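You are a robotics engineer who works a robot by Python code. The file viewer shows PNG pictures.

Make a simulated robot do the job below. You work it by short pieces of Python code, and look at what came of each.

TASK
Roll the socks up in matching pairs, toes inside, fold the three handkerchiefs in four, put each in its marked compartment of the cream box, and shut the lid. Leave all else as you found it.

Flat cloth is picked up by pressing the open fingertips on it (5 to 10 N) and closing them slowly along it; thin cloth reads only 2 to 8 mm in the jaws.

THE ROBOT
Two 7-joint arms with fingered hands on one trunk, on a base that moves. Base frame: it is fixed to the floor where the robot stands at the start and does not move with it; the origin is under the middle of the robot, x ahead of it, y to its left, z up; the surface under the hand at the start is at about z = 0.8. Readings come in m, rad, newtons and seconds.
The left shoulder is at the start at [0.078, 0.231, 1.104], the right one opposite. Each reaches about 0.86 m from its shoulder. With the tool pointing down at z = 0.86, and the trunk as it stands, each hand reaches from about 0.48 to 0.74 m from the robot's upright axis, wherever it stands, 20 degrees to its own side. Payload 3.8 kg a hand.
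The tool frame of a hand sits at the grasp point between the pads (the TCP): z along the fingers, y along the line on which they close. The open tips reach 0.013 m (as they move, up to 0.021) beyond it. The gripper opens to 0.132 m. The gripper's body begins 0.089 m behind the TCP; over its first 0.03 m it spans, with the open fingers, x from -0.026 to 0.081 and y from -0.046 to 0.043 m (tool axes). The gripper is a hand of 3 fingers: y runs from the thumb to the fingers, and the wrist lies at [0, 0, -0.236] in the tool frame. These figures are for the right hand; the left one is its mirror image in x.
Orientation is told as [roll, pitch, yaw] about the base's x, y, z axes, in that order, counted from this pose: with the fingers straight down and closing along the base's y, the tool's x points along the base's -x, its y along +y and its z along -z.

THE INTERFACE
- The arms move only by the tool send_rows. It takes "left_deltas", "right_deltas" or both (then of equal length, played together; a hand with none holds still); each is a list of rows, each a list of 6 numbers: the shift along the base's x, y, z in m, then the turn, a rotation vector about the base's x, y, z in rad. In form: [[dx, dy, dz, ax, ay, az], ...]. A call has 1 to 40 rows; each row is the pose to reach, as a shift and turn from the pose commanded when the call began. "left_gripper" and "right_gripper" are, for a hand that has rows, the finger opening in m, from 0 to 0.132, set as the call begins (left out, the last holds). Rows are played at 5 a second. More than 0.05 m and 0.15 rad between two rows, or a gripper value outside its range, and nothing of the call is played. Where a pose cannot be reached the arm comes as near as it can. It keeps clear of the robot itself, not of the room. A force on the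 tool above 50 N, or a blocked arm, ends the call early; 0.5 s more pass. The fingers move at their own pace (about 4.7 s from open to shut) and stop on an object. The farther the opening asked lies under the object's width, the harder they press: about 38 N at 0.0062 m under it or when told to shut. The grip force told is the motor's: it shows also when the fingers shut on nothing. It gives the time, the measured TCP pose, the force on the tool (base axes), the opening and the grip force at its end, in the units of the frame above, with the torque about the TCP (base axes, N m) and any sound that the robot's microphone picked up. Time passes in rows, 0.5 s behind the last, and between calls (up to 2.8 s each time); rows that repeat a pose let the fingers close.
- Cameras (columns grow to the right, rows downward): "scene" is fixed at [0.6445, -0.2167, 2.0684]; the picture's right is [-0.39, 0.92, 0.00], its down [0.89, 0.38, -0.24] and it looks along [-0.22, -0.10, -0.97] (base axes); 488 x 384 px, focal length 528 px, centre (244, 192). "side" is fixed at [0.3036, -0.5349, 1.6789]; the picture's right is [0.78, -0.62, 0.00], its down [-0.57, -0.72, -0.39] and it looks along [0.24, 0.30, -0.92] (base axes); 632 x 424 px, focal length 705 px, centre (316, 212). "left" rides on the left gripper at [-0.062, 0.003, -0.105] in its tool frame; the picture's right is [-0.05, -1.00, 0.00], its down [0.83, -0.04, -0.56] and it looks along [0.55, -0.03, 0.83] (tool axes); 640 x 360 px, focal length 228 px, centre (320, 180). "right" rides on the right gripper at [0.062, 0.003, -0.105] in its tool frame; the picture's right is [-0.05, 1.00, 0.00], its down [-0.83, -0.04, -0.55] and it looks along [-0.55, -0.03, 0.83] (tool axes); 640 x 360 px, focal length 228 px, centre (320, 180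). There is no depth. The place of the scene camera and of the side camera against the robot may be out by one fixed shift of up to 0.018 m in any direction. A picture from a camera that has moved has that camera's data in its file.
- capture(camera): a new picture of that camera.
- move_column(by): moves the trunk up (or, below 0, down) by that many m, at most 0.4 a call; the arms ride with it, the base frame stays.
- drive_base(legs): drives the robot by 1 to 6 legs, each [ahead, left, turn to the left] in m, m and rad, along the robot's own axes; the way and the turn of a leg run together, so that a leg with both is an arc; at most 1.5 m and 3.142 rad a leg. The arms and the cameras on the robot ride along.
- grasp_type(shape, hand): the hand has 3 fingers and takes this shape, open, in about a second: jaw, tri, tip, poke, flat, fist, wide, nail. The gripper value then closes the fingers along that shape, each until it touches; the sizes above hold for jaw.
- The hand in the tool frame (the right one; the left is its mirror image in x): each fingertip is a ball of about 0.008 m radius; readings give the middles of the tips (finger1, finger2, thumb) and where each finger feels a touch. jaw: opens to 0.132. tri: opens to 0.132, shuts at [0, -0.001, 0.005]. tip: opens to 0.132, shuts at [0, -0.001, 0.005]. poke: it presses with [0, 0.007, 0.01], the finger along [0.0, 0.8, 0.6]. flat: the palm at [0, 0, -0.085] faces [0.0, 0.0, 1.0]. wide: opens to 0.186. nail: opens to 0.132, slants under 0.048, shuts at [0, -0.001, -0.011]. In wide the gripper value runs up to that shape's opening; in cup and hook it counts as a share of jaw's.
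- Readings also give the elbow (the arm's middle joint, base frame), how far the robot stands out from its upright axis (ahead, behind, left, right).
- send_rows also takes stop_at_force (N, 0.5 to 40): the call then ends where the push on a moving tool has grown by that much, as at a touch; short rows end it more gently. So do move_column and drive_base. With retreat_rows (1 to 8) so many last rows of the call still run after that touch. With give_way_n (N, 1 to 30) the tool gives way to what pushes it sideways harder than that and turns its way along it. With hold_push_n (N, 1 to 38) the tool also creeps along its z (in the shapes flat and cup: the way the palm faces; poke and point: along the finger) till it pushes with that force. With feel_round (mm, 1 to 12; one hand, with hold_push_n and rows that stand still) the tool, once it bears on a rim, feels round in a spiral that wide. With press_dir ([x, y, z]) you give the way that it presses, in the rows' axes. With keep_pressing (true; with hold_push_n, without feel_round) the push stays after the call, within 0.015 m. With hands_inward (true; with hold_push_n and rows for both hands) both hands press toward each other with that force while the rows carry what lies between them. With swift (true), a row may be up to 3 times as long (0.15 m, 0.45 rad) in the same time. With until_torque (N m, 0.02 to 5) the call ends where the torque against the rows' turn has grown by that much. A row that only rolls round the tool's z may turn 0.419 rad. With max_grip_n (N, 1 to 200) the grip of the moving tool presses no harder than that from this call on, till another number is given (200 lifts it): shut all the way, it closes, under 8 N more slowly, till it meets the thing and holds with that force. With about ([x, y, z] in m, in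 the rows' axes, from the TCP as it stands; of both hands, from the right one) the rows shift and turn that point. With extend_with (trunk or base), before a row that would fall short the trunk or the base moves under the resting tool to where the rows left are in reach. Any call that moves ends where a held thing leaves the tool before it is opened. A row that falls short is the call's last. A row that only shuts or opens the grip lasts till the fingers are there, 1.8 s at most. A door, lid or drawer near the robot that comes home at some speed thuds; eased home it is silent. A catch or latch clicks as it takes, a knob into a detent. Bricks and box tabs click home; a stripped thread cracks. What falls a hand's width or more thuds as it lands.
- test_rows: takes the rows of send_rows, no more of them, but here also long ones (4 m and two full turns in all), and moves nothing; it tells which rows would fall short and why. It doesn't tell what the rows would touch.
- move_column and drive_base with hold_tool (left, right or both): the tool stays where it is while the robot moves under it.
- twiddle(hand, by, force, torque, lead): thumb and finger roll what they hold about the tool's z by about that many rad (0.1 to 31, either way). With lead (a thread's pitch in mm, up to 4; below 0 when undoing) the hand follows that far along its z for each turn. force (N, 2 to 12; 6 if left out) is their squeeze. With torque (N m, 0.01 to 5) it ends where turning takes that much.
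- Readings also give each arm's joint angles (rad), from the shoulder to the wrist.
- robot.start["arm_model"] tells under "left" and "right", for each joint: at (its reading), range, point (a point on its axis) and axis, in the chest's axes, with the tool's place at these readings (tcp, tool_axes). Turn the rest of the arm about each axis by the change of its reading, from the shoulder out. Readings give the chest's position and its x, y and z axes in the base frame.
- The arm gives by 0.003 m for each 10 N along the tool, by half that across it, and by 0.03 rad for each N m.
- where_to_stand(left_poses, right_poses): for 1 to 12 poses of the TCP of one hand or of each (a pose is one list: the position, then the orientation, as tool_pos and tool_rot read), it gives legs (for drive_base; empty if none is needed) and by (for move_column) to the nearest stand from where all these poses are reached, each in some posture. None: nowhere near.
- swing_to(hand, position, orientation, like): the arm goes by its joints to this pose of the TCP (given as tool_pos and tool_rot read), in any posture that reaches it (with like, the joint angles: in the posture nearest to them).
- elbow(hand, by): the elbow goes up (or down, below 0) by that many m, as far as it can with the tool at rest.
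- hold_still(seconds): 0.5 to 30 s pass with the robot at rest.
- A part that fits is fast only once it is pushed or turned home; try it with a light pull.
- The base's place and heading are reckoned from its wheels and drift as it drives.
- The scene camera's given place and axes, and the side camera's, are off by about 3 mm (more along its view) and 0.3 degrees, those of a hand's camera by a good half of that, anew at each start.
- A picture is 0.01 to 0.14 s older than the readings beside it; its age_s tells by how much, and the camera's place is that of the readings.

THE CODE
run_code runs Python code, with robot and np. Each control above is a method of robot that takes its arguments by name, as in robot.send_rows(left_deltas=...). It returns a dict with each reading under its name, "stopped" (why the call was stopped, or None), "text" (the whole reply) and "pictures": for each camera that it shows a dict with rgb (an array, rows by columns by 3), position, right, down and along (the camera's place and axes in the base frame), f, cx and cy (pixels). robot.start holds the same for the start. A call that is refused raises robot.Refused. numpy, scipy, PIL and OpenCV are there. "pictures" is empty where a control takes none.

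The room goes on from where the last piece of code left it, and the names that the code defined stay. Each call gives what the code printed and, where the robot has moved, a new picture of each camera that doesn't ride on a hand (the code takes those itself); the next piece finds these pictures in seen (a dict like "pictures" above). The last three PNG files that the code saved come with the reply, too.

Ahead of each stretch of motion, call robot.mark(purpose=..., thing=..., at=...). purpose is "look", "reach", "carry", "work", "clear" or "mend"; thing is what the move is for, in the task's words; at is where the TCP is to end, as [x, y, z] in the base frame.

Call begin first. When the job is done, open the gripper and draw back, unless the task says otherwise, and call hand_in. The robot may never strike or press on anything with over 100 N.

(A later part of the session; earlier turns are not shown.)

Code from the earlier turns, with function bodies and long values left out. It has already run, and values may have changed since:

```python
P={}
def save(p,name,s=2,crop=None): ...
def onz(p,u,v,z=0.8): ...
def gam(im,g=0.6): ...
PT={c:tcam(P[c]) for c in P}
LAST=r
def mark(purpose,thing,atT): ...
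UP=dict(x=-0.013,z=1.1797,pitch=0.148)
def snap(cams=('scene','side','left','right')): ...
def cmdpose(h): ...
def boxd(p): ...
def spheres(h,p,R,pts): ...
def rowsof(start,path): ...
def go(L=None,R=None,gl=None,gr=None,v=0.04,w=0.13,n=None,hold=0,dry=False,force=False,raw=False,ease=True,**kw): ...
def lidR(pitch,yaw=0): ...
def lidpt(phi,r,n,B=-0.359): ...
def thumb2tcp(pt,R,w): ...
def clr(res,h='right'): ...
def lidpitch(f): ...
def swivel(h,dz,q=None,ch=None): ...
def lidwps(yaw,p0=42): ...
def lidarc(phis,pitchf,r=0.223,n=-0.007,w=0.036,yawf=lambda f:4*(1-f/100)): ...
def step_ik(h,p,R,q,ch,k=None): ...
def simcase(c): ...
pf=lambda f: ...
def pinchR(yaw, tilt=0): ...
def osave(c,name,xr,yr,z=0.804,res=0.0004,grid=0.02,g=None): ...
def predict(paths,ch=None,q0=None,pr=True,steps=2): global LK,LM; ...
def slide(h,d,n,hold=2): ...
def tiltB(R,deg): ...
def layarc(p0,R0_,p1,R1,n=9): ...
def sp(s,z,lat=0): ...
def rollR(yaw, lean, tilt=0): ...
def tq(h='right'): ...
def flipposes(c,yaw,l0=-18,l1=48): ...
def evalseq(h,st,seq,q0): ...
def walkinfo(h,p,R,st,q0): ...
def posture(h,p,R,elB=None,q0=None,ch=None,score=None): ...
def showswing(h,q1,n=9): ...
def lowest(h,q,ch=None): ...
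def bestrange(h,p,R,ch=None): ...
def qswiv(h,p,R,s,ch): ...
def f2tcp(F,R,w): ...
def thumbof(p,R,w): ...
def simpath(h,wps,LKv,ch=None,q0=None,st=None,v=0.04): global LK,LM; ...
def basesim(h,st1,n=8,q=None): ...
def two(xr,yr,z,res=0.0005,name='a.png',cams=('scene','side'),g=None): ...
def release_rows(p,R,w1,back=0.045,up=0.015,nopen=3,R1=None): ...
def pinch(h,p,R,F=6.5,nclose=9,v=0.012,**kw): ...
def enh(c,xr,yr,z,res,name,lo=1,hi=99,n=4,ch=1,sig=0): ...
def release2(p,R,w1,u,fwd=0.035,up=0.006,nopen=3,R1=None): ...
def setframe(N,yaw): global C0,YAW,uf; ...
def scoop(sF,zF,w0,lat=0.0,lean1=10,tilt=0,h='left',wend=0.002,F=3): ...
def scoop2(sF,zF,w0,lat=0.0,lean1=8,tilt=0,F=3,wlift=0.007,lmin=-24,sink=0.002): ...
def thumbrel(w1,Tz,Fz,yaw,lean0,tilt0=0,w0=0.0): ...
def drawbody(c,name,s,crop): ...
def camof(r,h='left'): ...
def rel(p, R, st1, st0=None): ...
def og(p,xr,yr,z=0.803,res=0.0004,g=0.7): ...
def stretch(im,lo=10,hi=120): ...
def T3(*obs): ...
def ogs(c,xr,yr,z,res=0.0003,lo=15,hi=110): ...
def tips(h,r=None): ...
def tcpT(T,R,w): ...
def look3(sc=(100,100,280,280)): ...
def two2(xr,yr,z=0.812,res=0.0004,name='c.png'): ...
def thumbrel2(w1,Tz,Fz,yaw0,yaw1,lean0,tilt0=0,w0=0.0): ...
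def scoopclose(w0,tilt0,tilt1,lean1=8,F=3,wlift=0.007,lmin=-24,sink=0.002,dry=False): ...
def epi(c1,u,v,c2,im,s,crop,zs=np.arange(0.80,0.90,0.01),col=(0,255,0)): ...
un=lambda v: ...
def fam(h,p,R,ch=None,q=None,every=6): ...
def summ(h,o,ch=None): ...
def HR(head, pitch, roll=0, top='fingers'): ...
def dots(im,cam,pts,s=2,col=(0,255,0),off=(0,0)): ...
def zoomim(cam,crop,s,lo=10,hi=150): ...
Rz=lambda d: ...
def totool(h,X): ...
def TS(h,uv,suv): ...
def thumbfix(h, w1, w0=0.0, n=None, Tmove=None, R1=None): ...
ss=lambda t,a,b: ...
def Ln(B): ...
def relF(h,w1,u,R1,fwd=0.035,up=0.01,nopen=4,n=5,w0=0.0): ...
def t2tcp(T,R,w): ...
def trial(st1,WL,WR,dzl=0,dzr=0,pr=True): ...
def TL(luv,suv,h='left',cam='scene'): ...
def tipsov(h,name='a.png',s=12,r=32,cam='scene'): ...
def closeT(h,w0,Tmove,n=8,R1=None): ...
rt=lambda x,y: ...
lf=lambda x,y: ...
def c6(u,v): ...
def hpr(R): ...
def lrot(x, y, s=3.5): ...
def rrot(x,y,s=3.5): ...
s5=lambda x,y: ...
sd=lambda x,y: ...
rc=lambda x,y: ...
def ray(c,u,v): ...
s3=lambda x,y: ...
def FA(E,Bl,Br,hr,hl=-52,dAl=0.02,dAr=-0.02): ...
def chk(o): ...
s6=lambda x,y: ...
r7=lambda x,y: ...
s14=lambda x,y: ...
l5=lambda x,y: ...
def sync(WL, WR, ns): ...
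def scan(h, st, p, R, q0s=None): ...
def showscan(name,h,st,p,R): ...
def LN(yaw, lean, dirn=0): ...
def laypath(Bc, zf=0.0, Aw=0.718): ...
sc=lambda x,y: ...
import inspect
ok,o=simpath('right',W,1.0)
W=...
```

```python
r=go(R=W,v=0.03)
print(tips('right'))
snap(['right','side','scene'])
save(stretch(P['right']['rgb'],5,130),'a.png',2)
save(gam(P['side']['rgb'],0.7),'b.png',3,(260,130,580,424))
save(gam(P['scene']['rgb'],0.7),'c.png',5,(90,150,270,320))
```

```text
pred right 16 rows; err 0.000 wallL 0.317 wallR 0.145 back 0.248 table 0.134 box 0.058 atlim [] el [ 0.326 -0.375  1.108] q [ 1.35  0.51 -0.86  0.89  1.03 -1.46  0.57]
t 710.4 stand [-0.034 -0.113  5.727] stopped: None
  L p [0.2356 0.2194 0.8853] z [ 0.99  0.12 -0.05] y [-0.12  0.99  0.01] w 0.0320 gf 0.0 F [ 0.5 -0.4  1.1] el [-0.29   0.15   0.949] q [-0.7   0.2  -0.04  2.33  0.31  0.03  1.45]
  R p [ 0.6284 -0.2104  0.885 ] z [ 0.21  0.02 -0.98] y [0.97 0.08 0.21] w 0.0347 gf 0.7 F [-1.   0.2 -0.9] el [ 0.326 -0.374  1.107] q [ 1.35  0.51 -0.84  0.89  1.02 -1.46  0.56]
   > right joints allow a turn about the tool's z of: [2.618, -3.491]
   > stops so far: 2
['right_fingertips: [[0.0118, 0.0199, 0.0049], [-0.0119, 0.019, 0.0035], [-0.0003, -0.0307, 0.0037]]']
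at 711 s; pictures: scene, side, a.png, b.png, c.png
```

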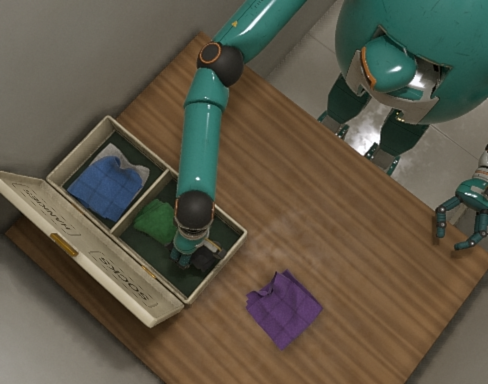

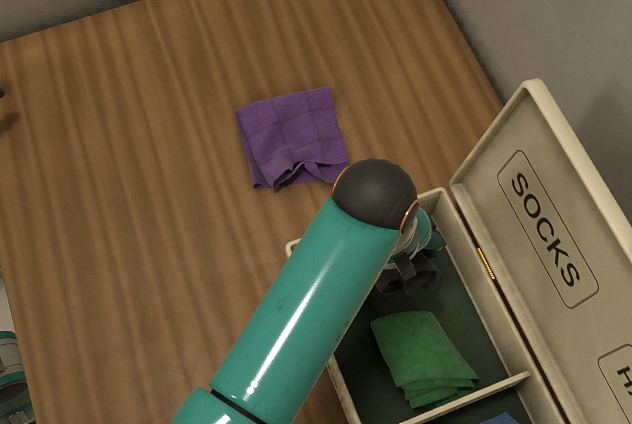

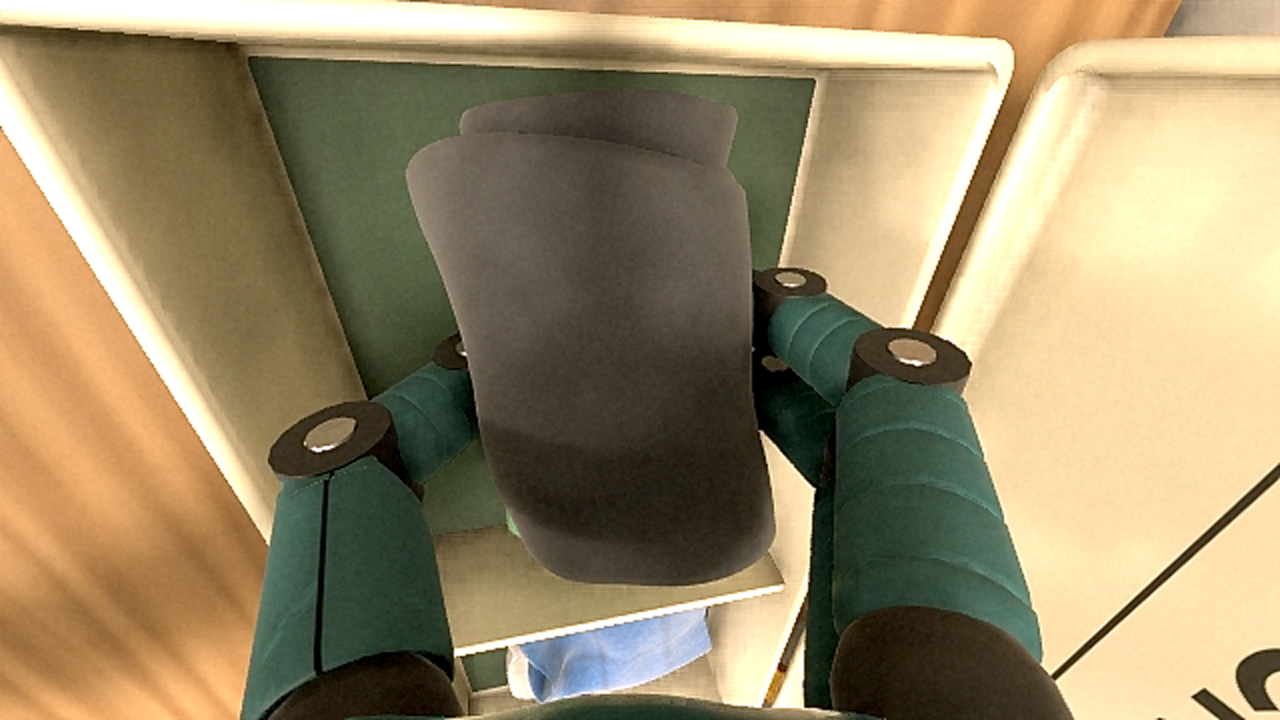

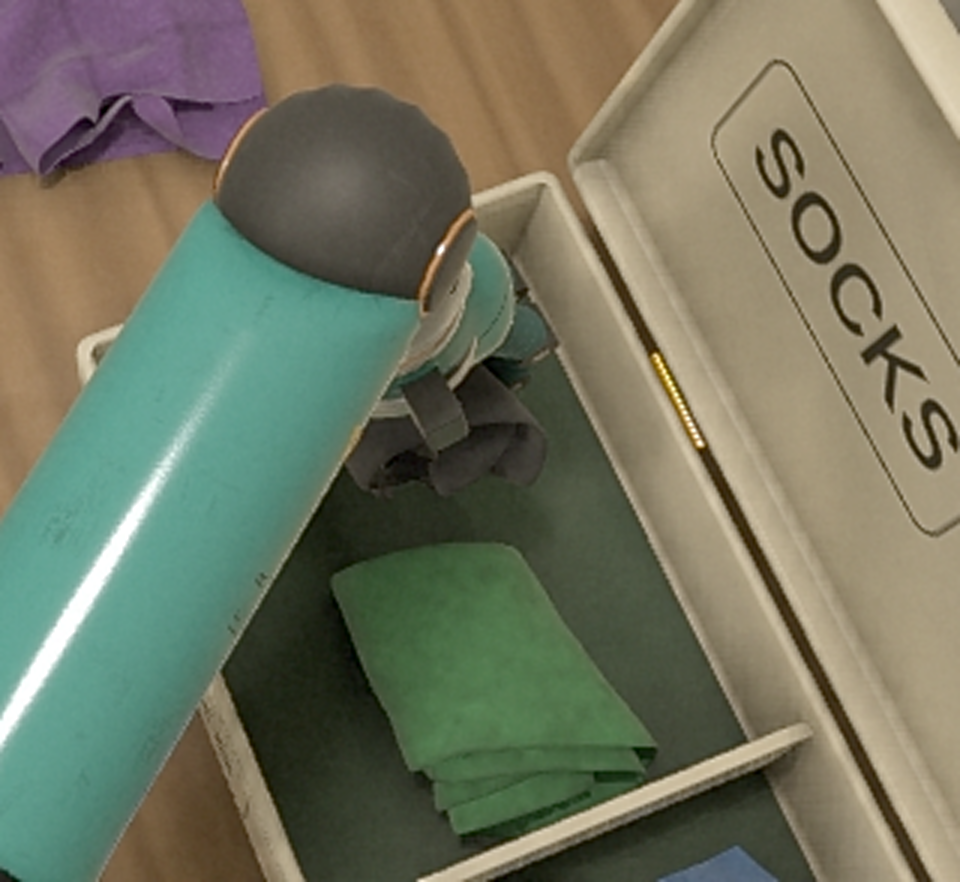

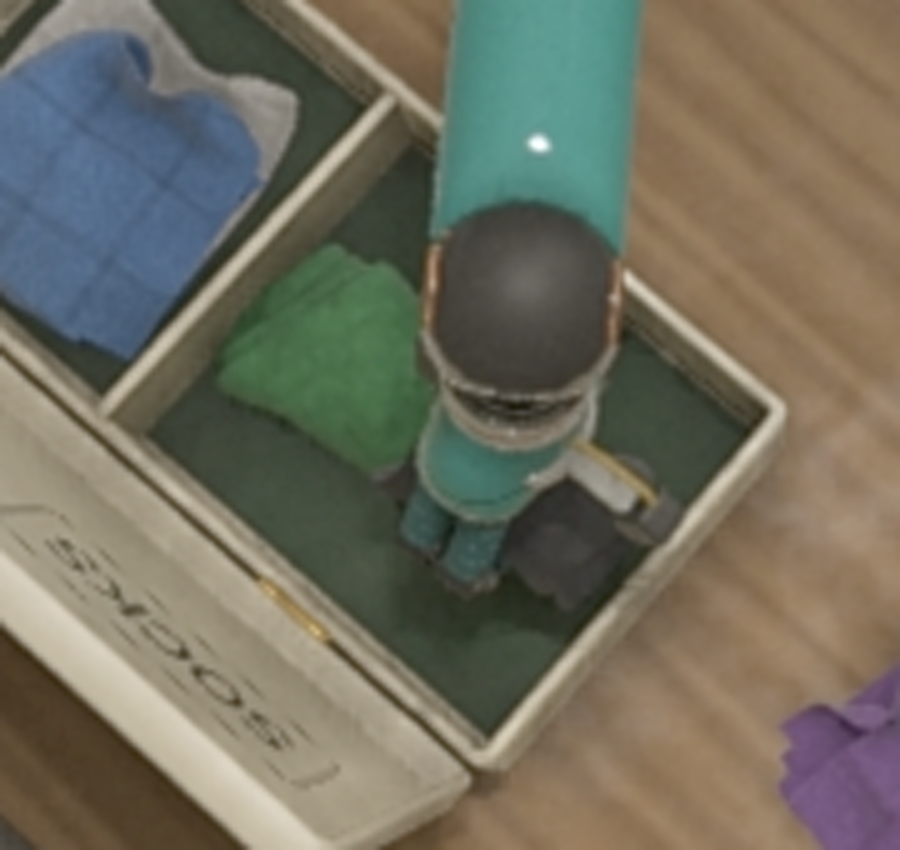

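```python
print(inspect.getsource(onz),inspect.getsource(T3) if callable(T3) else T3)
for nm,c,px,zs in [('blk right end far top','side',(260+535/3,130+430/3),(0.90,0.915)),('blk right end low','side',(260+445/3,130+495/3),(0.875,0.89)),('green left end far','side',(260+515/3,130+546/3),(0.825,0.84)),('green left near','side',(260+333/3,130+578/3),(0.825,0.84)),('green mid','side',(260+430/3,130+545/3),(0.83,0.845)),
  ('blk left end','scene',(90+575/5,150+608/5),(0.89,0.91)),('blk left end cam','right',(320,45),(0.89,0.90,0.91)),('rim cam','right',(320,32),(0.886,)),('blk right end scene','scene',(90+375/5,150+478/5),(0.89,0.91))]:
    print(nm,[np.round(onz(PT[c],px[0],px[1],z),4) if onz.__code__.co_argcount==4 else np.round(onz(PT[c],px,z),4) for z in zs])
```

```text
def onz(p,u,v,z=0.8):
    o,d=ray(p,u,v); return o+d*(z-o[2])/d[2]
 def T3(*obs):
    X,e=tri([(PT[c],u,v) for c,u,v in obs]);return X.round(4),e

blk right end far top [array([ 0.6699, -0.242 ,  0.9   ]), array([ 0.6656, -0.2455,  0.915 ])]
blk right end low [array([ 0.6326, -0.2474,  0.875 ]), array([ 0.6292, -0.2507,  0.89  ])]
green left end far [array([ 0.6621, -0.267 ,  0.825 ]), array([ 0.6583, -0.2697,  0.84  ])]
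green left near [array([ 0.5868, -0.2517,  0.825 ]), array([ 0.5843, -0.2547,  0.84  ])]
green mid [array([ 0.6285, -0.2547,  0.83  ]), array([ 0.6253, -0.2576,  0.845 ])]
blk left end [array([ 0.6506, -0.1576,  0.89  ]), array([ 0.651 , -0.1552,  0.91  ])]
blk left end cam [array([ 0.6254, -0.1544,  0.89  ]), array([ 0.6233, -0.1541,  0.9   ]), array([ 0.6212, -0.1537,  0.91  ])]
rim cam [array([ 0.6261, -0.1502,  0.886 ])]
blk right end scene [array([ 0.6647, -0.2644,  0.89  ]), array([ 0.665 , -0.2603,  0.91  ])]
at 711 s; pictures: none, as the robot has not moved
```

```python
W=[(np.array([0.638,-0.2105,0.856]),LN(4,11,4)),(np.array([0.630,-0.2105,0.836]),LN(3,9,3)),(np.array([0.622,-0.2105,0.825]),LN(3,7.5,3))]
ok,o=simpath('right',W,0.0);print(ok,summ('right',o))
r=go(R=W,v=0.012,force=ok or max(x[1] for x in o)<0.002,stop_at_force=4)
print(tips('right'))
snap(['right','side','scene'])
save(stretch(P['right']['rgb'],5,130),'a.png',2)
save(gam(P['side']['rgb'],0.7),'b.png',3,(260,130,580,424))
save(gam(P['scene']['rgb'],0.7),'c.png',5,(90,150,270,320))
```

```text
False err 0.0001 elB -0.358..-0.340 sw 65 q2min 0.39 q4 0.65..0.77 q6 -1.42..-1.38 q7 0.49..0.52 qend [ 1.34  0.39 -0.86  0.65  1.03 -1.39  0.49]
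 pred right 7 rows; err 0.000 wallL 0.484 wallR 0.166 back 0.236 table 0.085 box -0.001 atlim [] el [ 0.323 -0.34   1.092] q [ 1.34  0.39 -0.86  0.64  1.03 -1.39  0.49]
t 713.8 stand [-0.034 -0.113  5.727] stopped: None
  L p [0.2355 0.2193 0.8852] z [ 0.99  0.12 -0.05] y [-0.12  0.99  0.01] w 0.0320 gf 0.2 F [ 0.6 -0.6  1. ] el [-0.29   0.15   0.949] q [-0.7   0.2  -0.04  2.33  0.31  0.03  1.45]
  R p [ 0.6218 -0.2108  0.8255] z [ 0.14  0.01 -0.99] y [0.99 0.05 0.14] w 0.0347 gf 1.3 F [-0.7  0.2  0. ] el [ 0.322 -0.342  1.091] q [ 1.34  0.4  -0.85  0.66  1.01 -1.4   0.49]
   > right joints allow a turn about the tool's z of: [2.618, -3.491]
   > stops so far: 2
['right_fingertips: [[0.0118, 0.0199, 0.0049], [-0.0119, 0.019, 0.0035], [-0.0003, -0.0307, 0.0037]]']
at 714 s; pictures: scene, side, a.png, b.png, c.png
```

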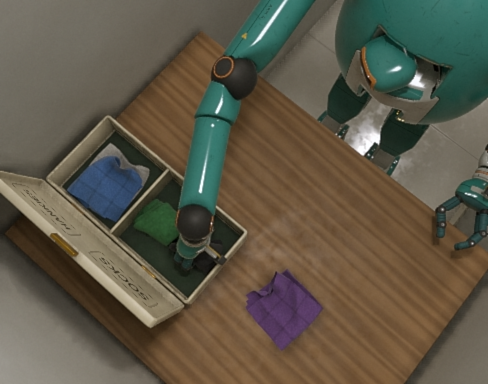

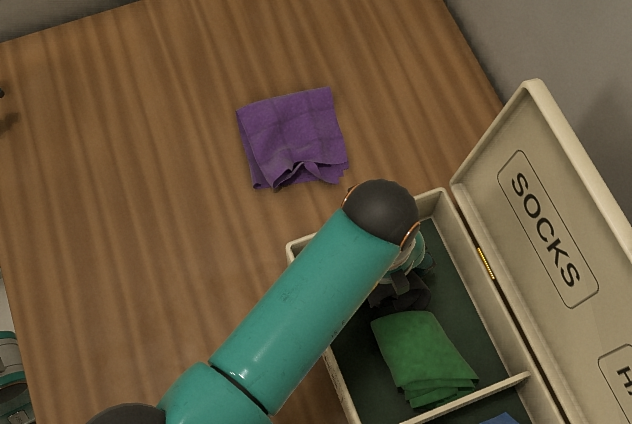

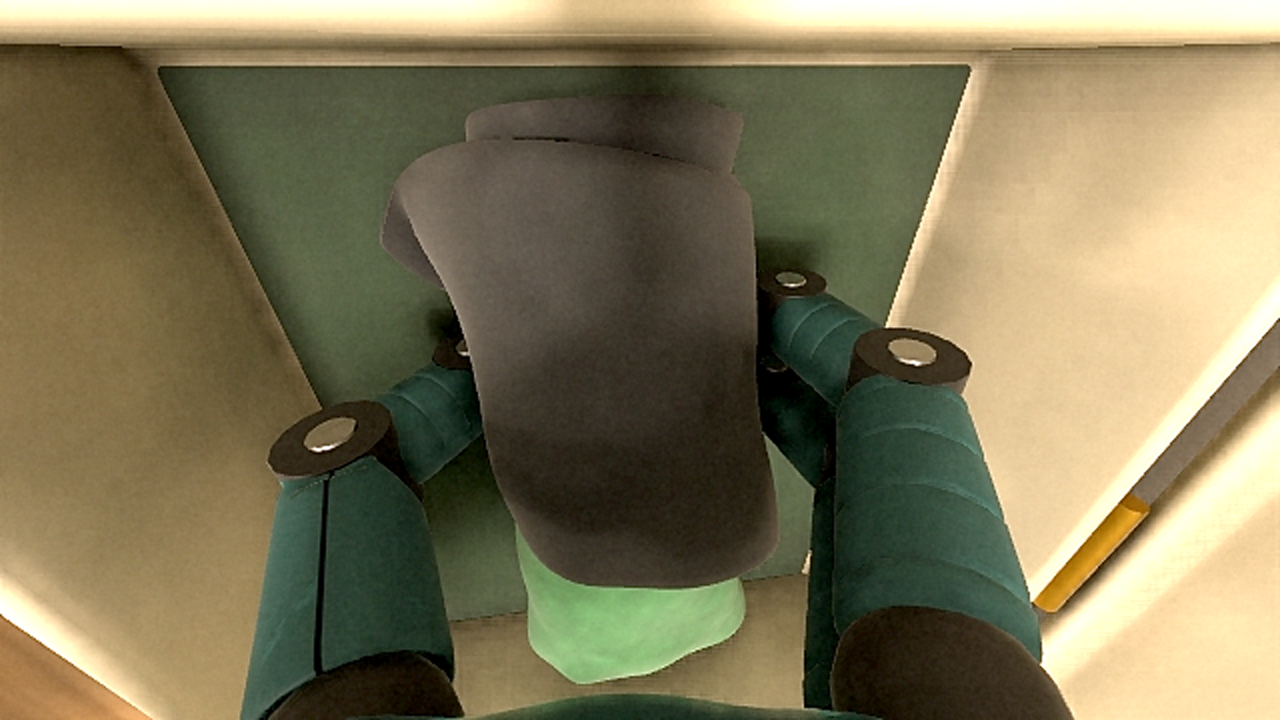

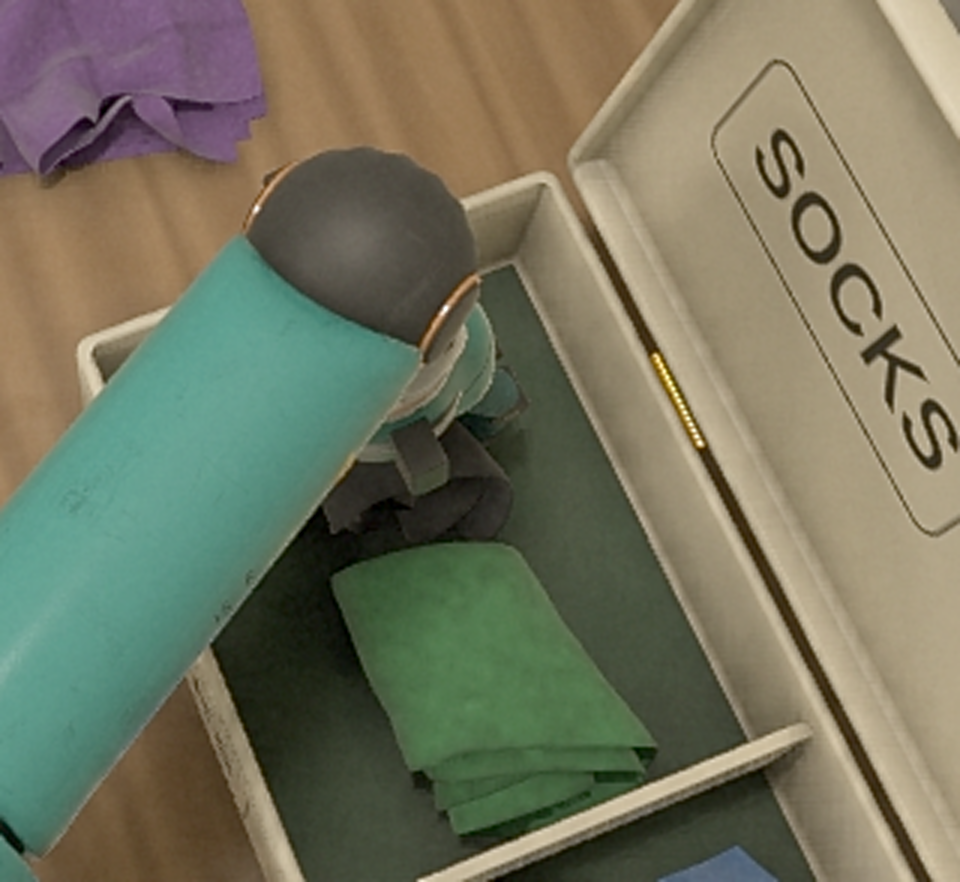

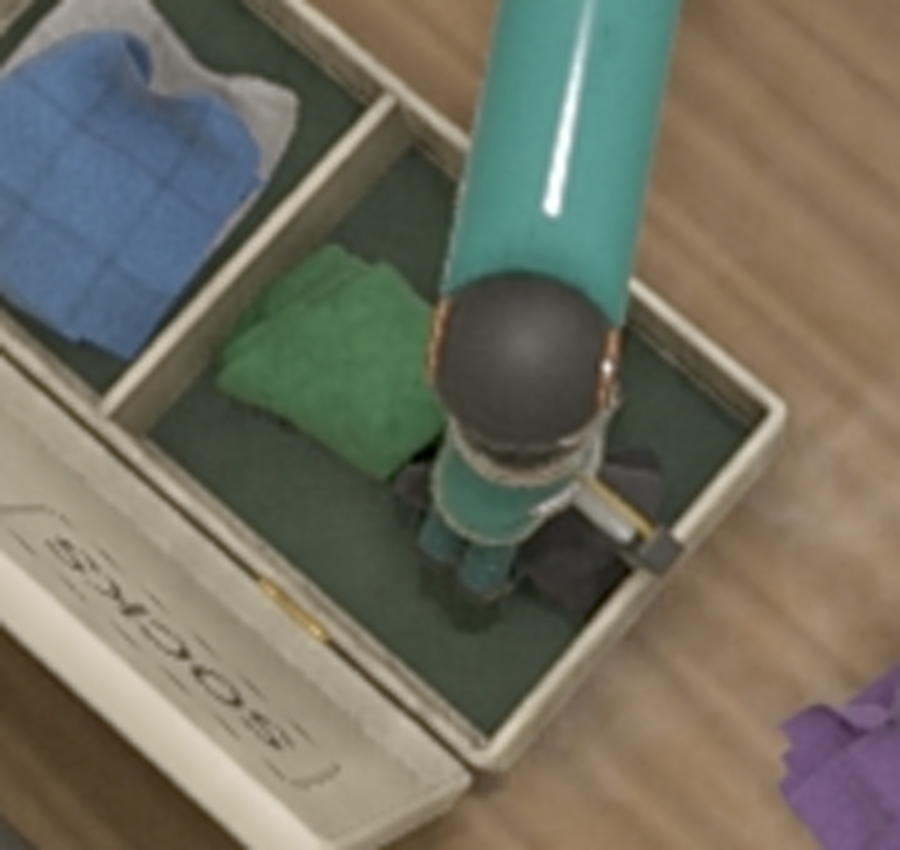

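```python
mark('clear','black pair of socks',[0.622,-0.2105,0.829])
r=go(R=[(np.array([0.622,-0.2105,0.8295]),LN(3,7.5,3))],gr=0.097,n=12,force=True)
print(tips('right'))
snap(['right','side','scene'])
save(stretch(P['right']['rgb'],5,130),'a.png',2)
save(gam(P['side']['rgb'],0.7),'b.png',3,(260,130,580,424))
save(gam(P['scene']['rgb'],0.7),'c.png',5,(90,150,270,320))
```

```text
pred right 12 rows; err 0.000 wallL 0.484 wallR 0.193 back 0.245 table 0.085 box -0.001 atlim [] el [ 0.323 -0.341  1.093] q [ 1.34  0.4  -0.85  0.66  1.02 -1.4   0.49]
t 717.8 stand [-0.034 -0.113  5.727] stopped: None
  L p [0.2355 0.2193 0.8852] z [ 0.99  0.12 -0.05] y [-0.12  0.99  0.01] w 0.0320 gf 0.1 F [ 0.5 -0.5  1.1] el [-0.29   0.15   0.949] q [-0.7   0.2  -0.04  2.33  0.31  0.03  1.45]
  R p [ 0.6219 -0.2106  0.8303] z [ 0.13  0.01 -0.99] y [0.99 0.05 0.13] w 0.0938 gf 0.0 F [-0.8  0.4 -0.5] el [ 0.323 -0.342  1.093] q [ 1.34  0.4  -0.84  0.66  1.02 -1.4   0.49]
   > right joints allow a turn about the tool's z of: [2.618, -3.491]
   > stops so far: 2
['right_fingertips: [[0.0132, 0.0557, 0.0047], [-0.0123, 0.0559, 0.0047], [-0.0003, -0.0577, 0.0037]]']
at 718 s; pictures: scene, side, a.png, b.png, c.png
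```

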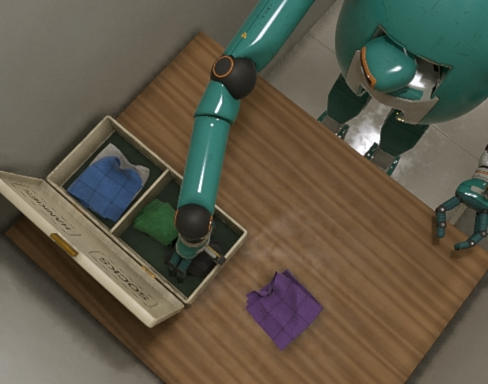

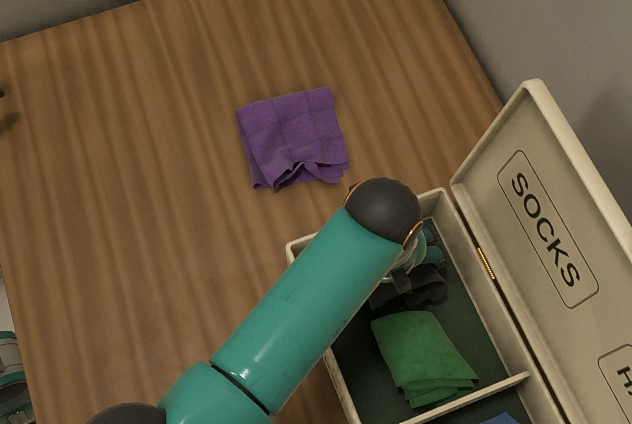

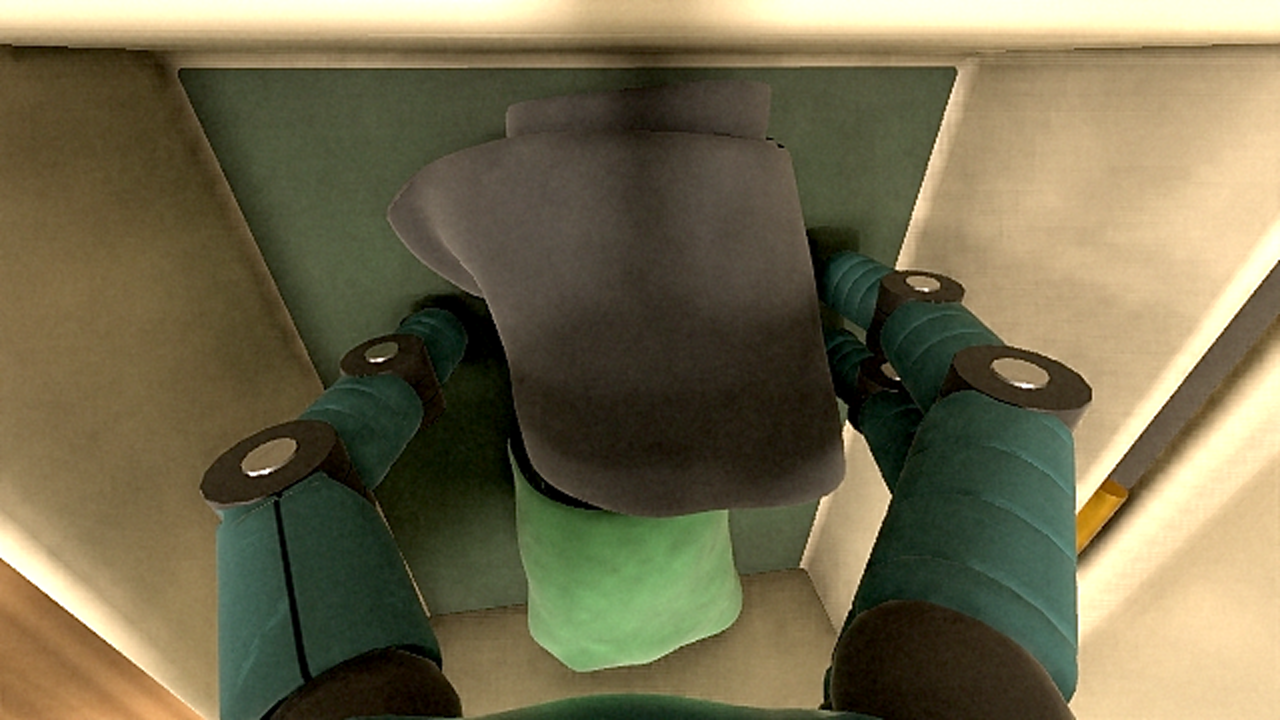

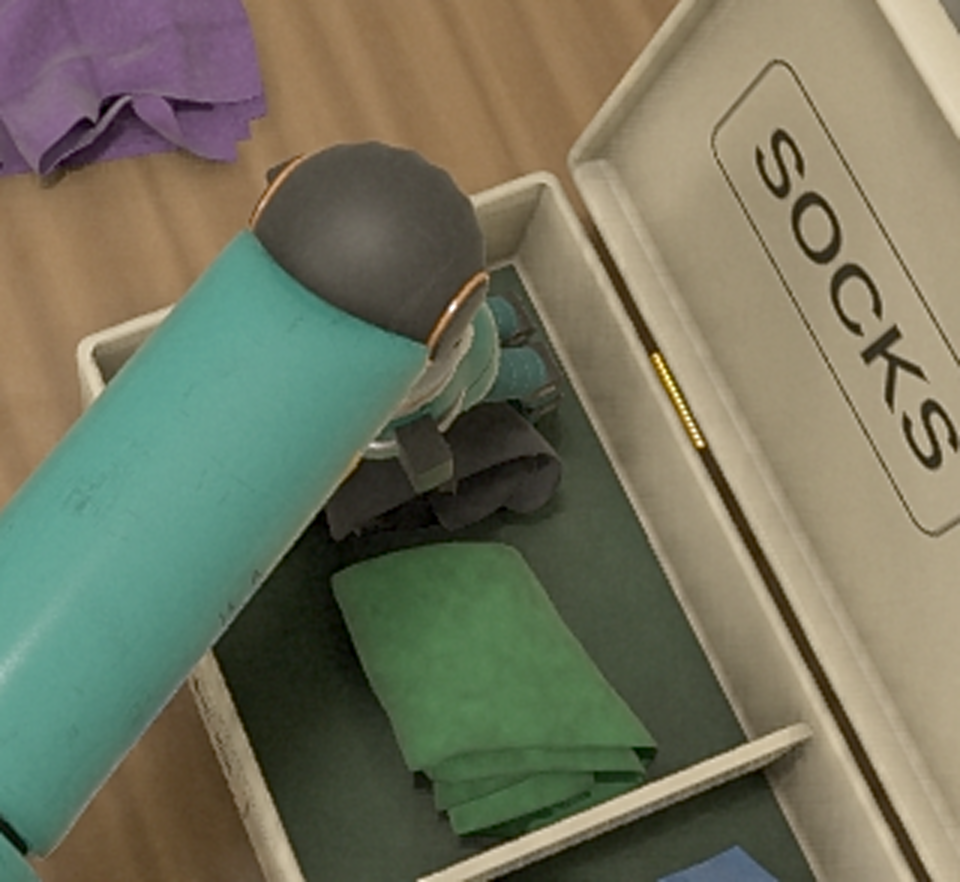

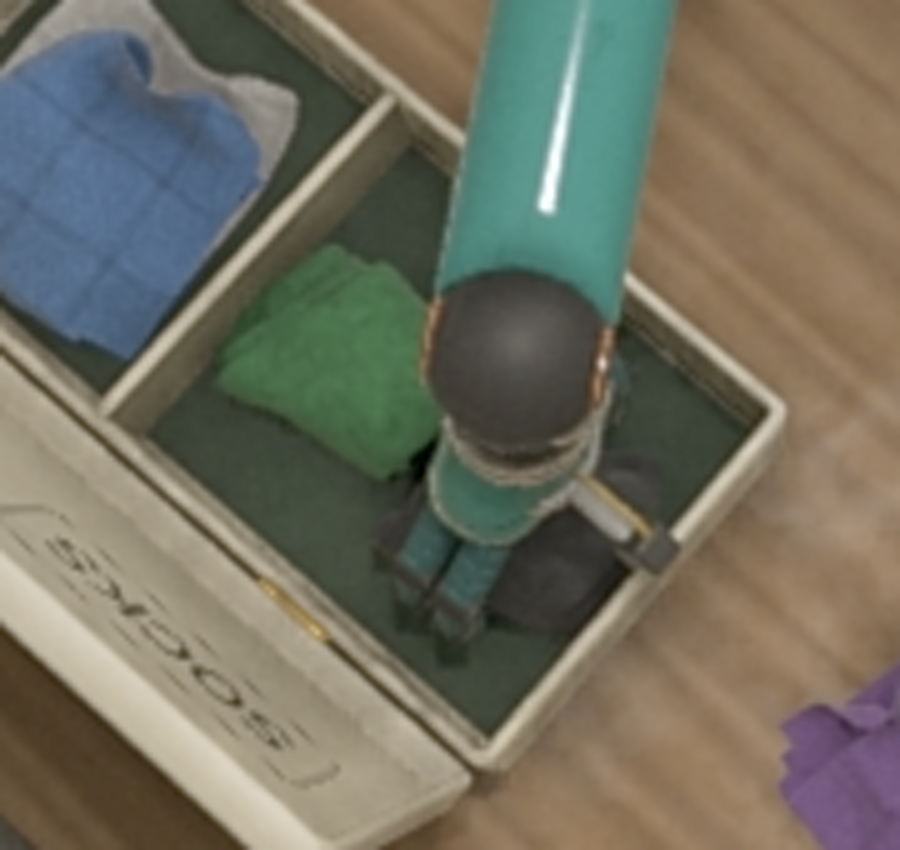

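```python
print(UP, [l for l in LAST['text'].split('\n') if l.startswith(('stands','trunk','chest','robot x'))])
snap(['scene','side','left'])
two((0.48,0.72),(-0.10,0.14),0.812,0.0004,'a.png',g=0.7)
save(stretch(P['left']['rgb'],10,200),'b.png',8,(380,70,520,150))
save(gam(P['side']['rgb'],0.7),'c.png',7,(220,70,370,205))
```

```text
{'x': -0.013, 'z': 1.1797, 'pitch': 0.148} ['trunk travel left (down, up): [-0.476, 0.005]', 'robot x, y, heading: [-0.065, -0.0983, -0.195]', 'stands out: [0.72, 0.29, 0.36, 0.34]', 'chest position: [-0.0821, -0.0944, 1.1797]', 'chest axes: [[0.9699, -0.1934, -0.1479], [0.1955, 0.9807, 0.0], [0.145, -0.0289, 0.989]]']
at 718 s; pictures: a.png, b.png, c.png
```

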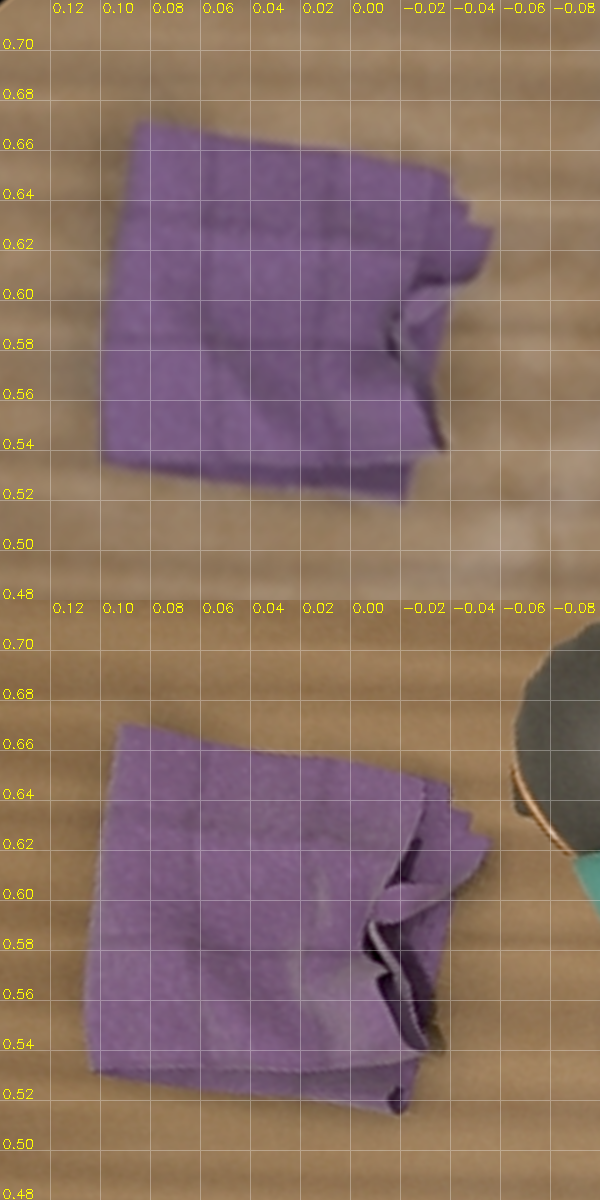

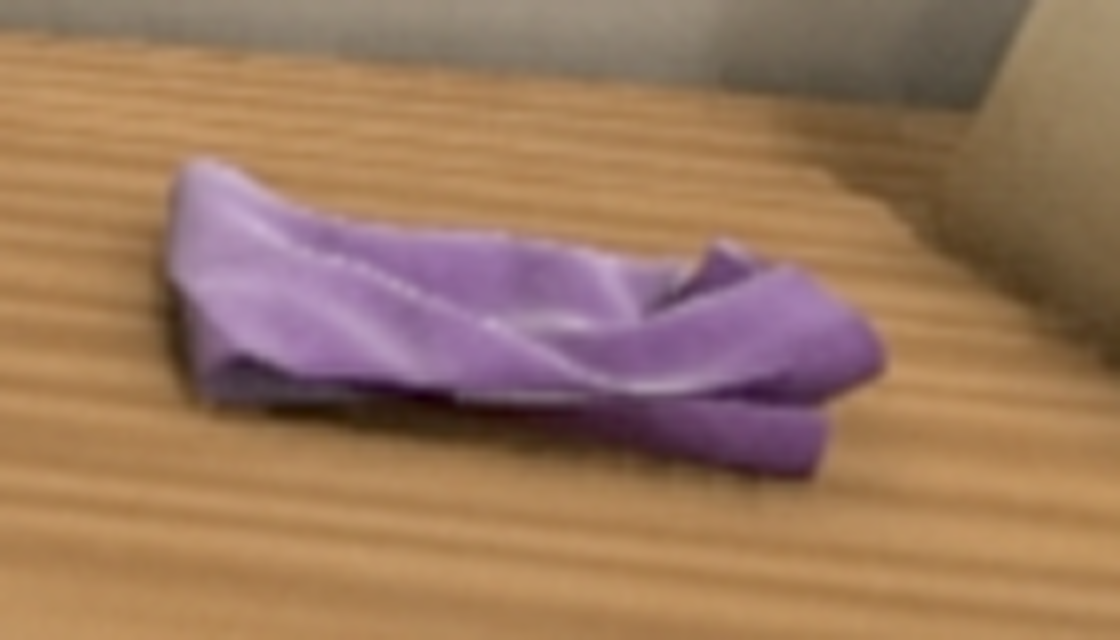

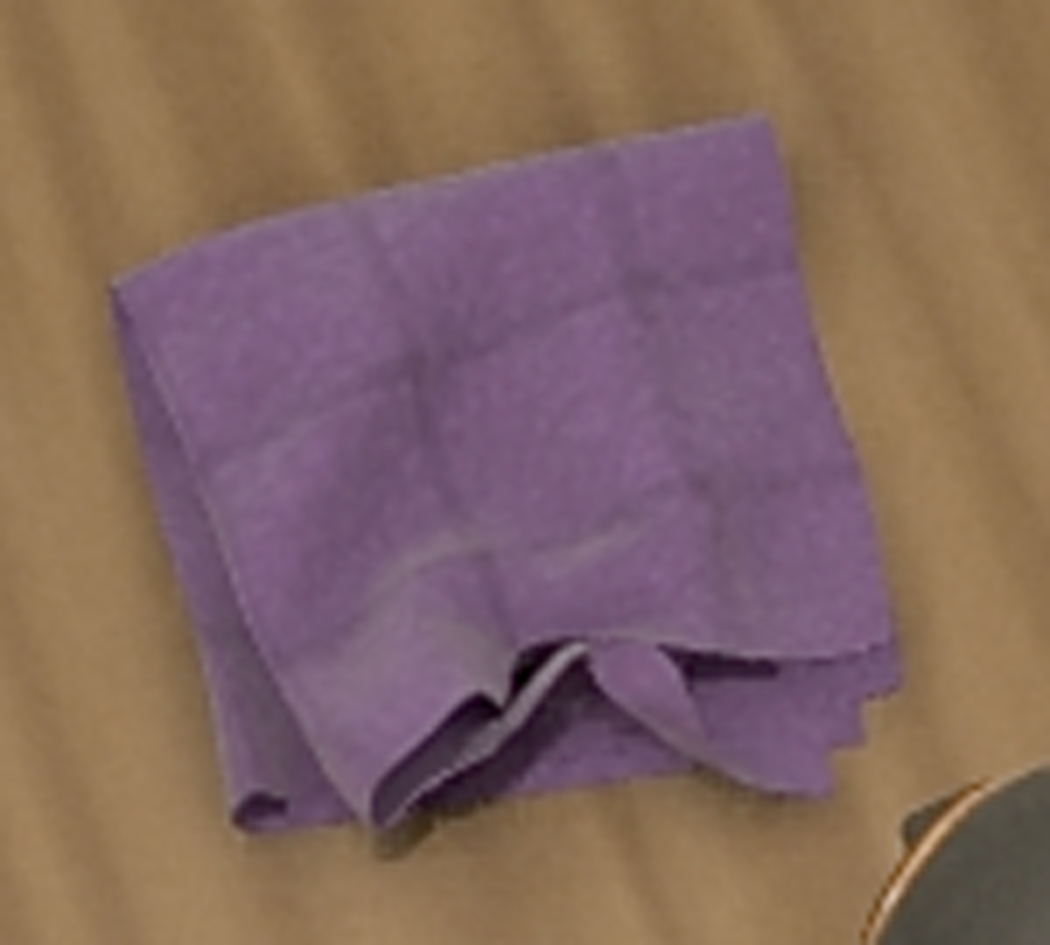

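```python
Tp=np.array([0.591,0.071,0.815])
for st in [(0.06,-0.09,8),(0.075,-0.095,8),(0.08,-0.085,6),(0.06,-0.10,14)]:
    print('STAND',st)
    for lean in (12,18):
        R=LN(85,lean,-5);showscan(' pick lean %d'%lean,'right',st,t2tcp(Tp,R,0.042),R)
    for p,pt in [((0.68,-0.473,0.97),42),((0.638,-0.473,0.923),36),((0.59,-0.473,0.845),13)]:
        showscan(' lad %s'%(p,),'right',st,p,HR(0,pt))
```

```text
STAND (0.06, -0.09, 8)
 pick lean 12 sw [-1, 0, 1, 4, 10, 16, 24, 35, 40, 52, 66, 72, 92] 92
     sw -0 [ 1.37 -0.37  0.03  0.48 -0.16 -1.46 -0.69] [ 0.33 -0.11  1.07]
     sw 41 [ 1.42 -0.21 -0.64  0.49  0.5  -1.43 -0.51] [ 0.36 -0.13  1.08]
 pick lean 18 sw [3, 4, 9, 12, 20, 34, 39, 53, 67, 72, 93] 93
     sw 3 [ 1.23 -0.37 -0.13  0.69 -0.19 -1.5  -0.65] [ 0.32 -0.12  1.04]
     sw 39 [ 1.32 -0.19 -0.68  0.69  0.38 -1.48 -0.43] [ 0.36 -0.14  1.05]
 lad (0.68, -0.473, 0.97) sw [-55, -34, -23, -9, 5, 12, 24, 29, 40, 47, 65, 87] 99
     sw 1 [ 0.69  0.37  0.59  1.79  0.24 -1.72 -0.21] [ 0.32 -0.4   0.94]
     sw 40 [ 0.51  0.84  0.18  1.78  0.67 -1.48  0.28] [ 0.27 -0.54  0.99]
 lad (0.638, -0.473, 0.923) sw [-53, -33, -22, -7, 6, 13, 23, 29, 41, 50, 67, 91] 103
     sw 2 [ 0.59  0.32  0.6   1.86  0.24 -1.79 -0.22] [ 0.29 -0.4   0.92]
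     sw 41 [ 0.4   0.81  0.2   1.85  0.67 -1.53  0.28] [ 0.24 -0.54  0.97]
 lad (0.59, -0.473, 0.845) sw [-50, -31, -26, 15, 25, 29, 43, 46, 62, 82, 100] 100
     sw 15 [ 0.54  0.47  0.41  1.66  0.34 -1.96 -0.07] [ 0.28 -0.44  0.93]
     sw 42 [ 0.46  0.79  0.1   1.66  0.74 -1.77  0.25] [ 0.26 -0.53  0.97]
STAND (0.075, -0.095, 8)
 pick lean 12 sw [3, 6, 9, 17, 20, 25, 35, 43, 51, 58, 68, 72, 90] 92
     sw 4 [ 1.3  -0.37 -0.09  0.6  -0.1  -1.53 -0.65] [ 0.34 -0.12  1.06]
     sw 42 [ 1.38 -0.19 -0.69  0.6   0.52 -1.48 -0.45] [ 0.37 -0.14  1.07]
 pick lean 18 sw [5, 7, 10, 15, 18, 31, 38, 43, 53, 63, 69, 82, 93] 93
     sw 6 [ 1.19 -0.37 -0.22  0.76 -0.16 -1.54 -0.61] [ 0.33 -0.12  1.03]
     sw 39 [ 1.29 -0.19 -0.71  0.77  0.37 -1.52 -0.39] [ 0.37 -0.15  1.05]
 lad (0.68, -0.473, 0.97) sw [-55, -34, -24, -8, 5, 12, 24, 29, 40, 47, 66, 89] 100
     sw 1 [ 0.67  0.35  0.59  1.86  0.24 -1.76 -0.21] [ 0.32 -0.4   0.93]
     sw 40 [ 0.47  0.83  0.2   1.84  0.67 -1.5   0.3 ] [ 0.28 -0.54  0.99]
 lad (0.638, -0.473, 0.923) sw [-53, -33, -23, -7, 6, 13, 23, 29, 41, 50, 67, 92] 104
     sw 1 [ 0.57  0.3   0.6   1.93  0.23 -1.82 -0.22] [ 0.29 -0.4   0.91]
     sw 41 [ 0.36  0.8   0.21  1.91  0.67 -1.55  0.31] [ 0.25 -0.55  0.97]
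 lad (0.59, -0.473, 0.845) sw [-50, -33, -28, 19, 25, 32, 44, 46, 63, 83, 101] 101
     sw 18 [ 0.49  0.48  0.38  1.73  0.39 -1.98 -0.02] [ 0.28 -0.46  0.92]
     sw 44 [ 0.41  0.8   0.1   1.73  0.76 -1.78  0.29] [ 0.26 -0.54  0.97]
STAND (0.08, -0.085, 6)
 pick lean 12 sw [6, 9, 17, 20, 24, 35, 44, 51, 59, 68, 72, 90] 92
     sw 6 [ 1.27 -0.37 -0.16  0.65 -0.06 -1.55 -0.65] [ 0.34 -0.12  1.05]
     sw 42 [ 1.36 -0.2  -0.72  0.65  0.53 -1.5  -0.45] [ 0.37 -0.14  1.07]
 pick lean 18 sw [8, 10, 15, 18, 31, 37, 45, 53, 63, 69, 82, 93] 93
     sw 8 [ 1.16 -0.37 -0.28  0.8  -0.12 -1.56 -0.61] [ 0.33 -0.12  1.02]
     sw 41 [ 1.28 -0.18 -0.74  0.81  0.4  -1.53 -0.38] [ 0.37 -0.15  1.04]
 lad (0.68, -0.473, 0.97) sw [-55, -35, -23, -9, 5, 12, 24, 29, 40, 47, 66, 88] 99
     sw 1 [ 0.68  0.34  0.58  1.83  0.25 -1.75 -0.22] [ 0.32 -0.4   0.93]
     sw 40 [ 0.5   0.83  0.17  1.82  0.68 -1.49  0.28] [ 0.28 -0.54  0.99]
 lad (0.638, -0.473, 0.923) sw [-53, -33, -22, -7, 6, 14, 23, 29, 41, 49, 68, 91] 103
     sw 1 [ 0.58  0.3   0.58  1.9   0.24 -1.81 -0.24] [ 0.29 -0.4   0.91]
     sw 41 [ 0.39  0.79  0.19  1.89  0.68 -1.55  0.28] [ 0.25 -0.54  0.97]
 lad (0.59, -0.473, 0.845) sw [-50, -33, -27, 16, 23, 30, 42, 46, 54, 81, 94] 100
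     sw 16 [ 0.52  0.45  0.39  1.71  0.35 -1.98 -0.07] [ 0.28 -0.44  0.92]
     sw 43 [ 0.44  0.79  0.08  1.7   0.75 -1.78  0.26] [ 0.26 -0.53  0.97]
STAND (0.06, -0.1, 14)
 pick lean 12 sw [-10, -8, -4, 5, 10, 24, 34, 42, 57, 72, 91] 91
     sw -1 [ 1.23 -0.31 -0.01  0.7  -0.18 -1.58 -0.68] [ 0.34 -0.11  1.04]
     sw 38 [ 1.31 -0.09 -0.62  0.71  0.46 -1.54 -0.44] [ 0.38 -0.14  1.06]
 pick lean 18 sw [-6, -4, 0, 7, 9, 19, 26, 35, 49, 60, 71, 89] 92
     sw 0 [ 1.14 -0.33 -0.09  0.84 -0.25 -1.58 -0.65] [ 0.32 -0.12  1.02]
     sw 39 [ 1.24 -0.08 -0.67  0.84  0.37 -1.56 -0.37] [ 0.38 -0.15  1.04]
 lad (0.68, -0.473, 0.97) sw [-55, -34, -23, -7, 4, 13, 25, 30, 41, 50, 65, 94] 108
     sw 1 [ 0.61  0.4   0.68  1.89  0.26 -1.77 -0.2 ] [ 0.33 -0.41  0.93]
     sw 41 [ 0.35  0.88  0.32  1.87  0.68 -1.5   0.32] [ 0.28 -0.55  0.99]
 lad (0.638, -0.473, 0.923) sw [-52, -33, -21, -5, 6, 14, 24, 31, 42, 53, 68, 102] 112
     sw -2 [ 0.55  0.3   0.74  1.96  0.2  -1.84 -0.27] [ 0.3  -0.39  0.91]
     sw 42 [ 0.24  0.83  0.33  1.94  0.69 -1.55  0.33] [ 0.25 -0.55  0.97]
 lad (0.59, -0.473, 0.845) sw [-50, -35, 20, 23, 26, 30, 35, 46, 51, 65, 87, 98] 108
     sw 21 [ 0.4   0.54  0.46  1.77  0.44 -1.97  0.02] [ 0.28 -0.47  0.92]
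     sw 36 [ 0.33  0.72  0.31  1.76  0.66 -1.86  0.21] [ 0.27 -0.52  0.95]
at 718 s; pictures: none, as the robot has not moved
```

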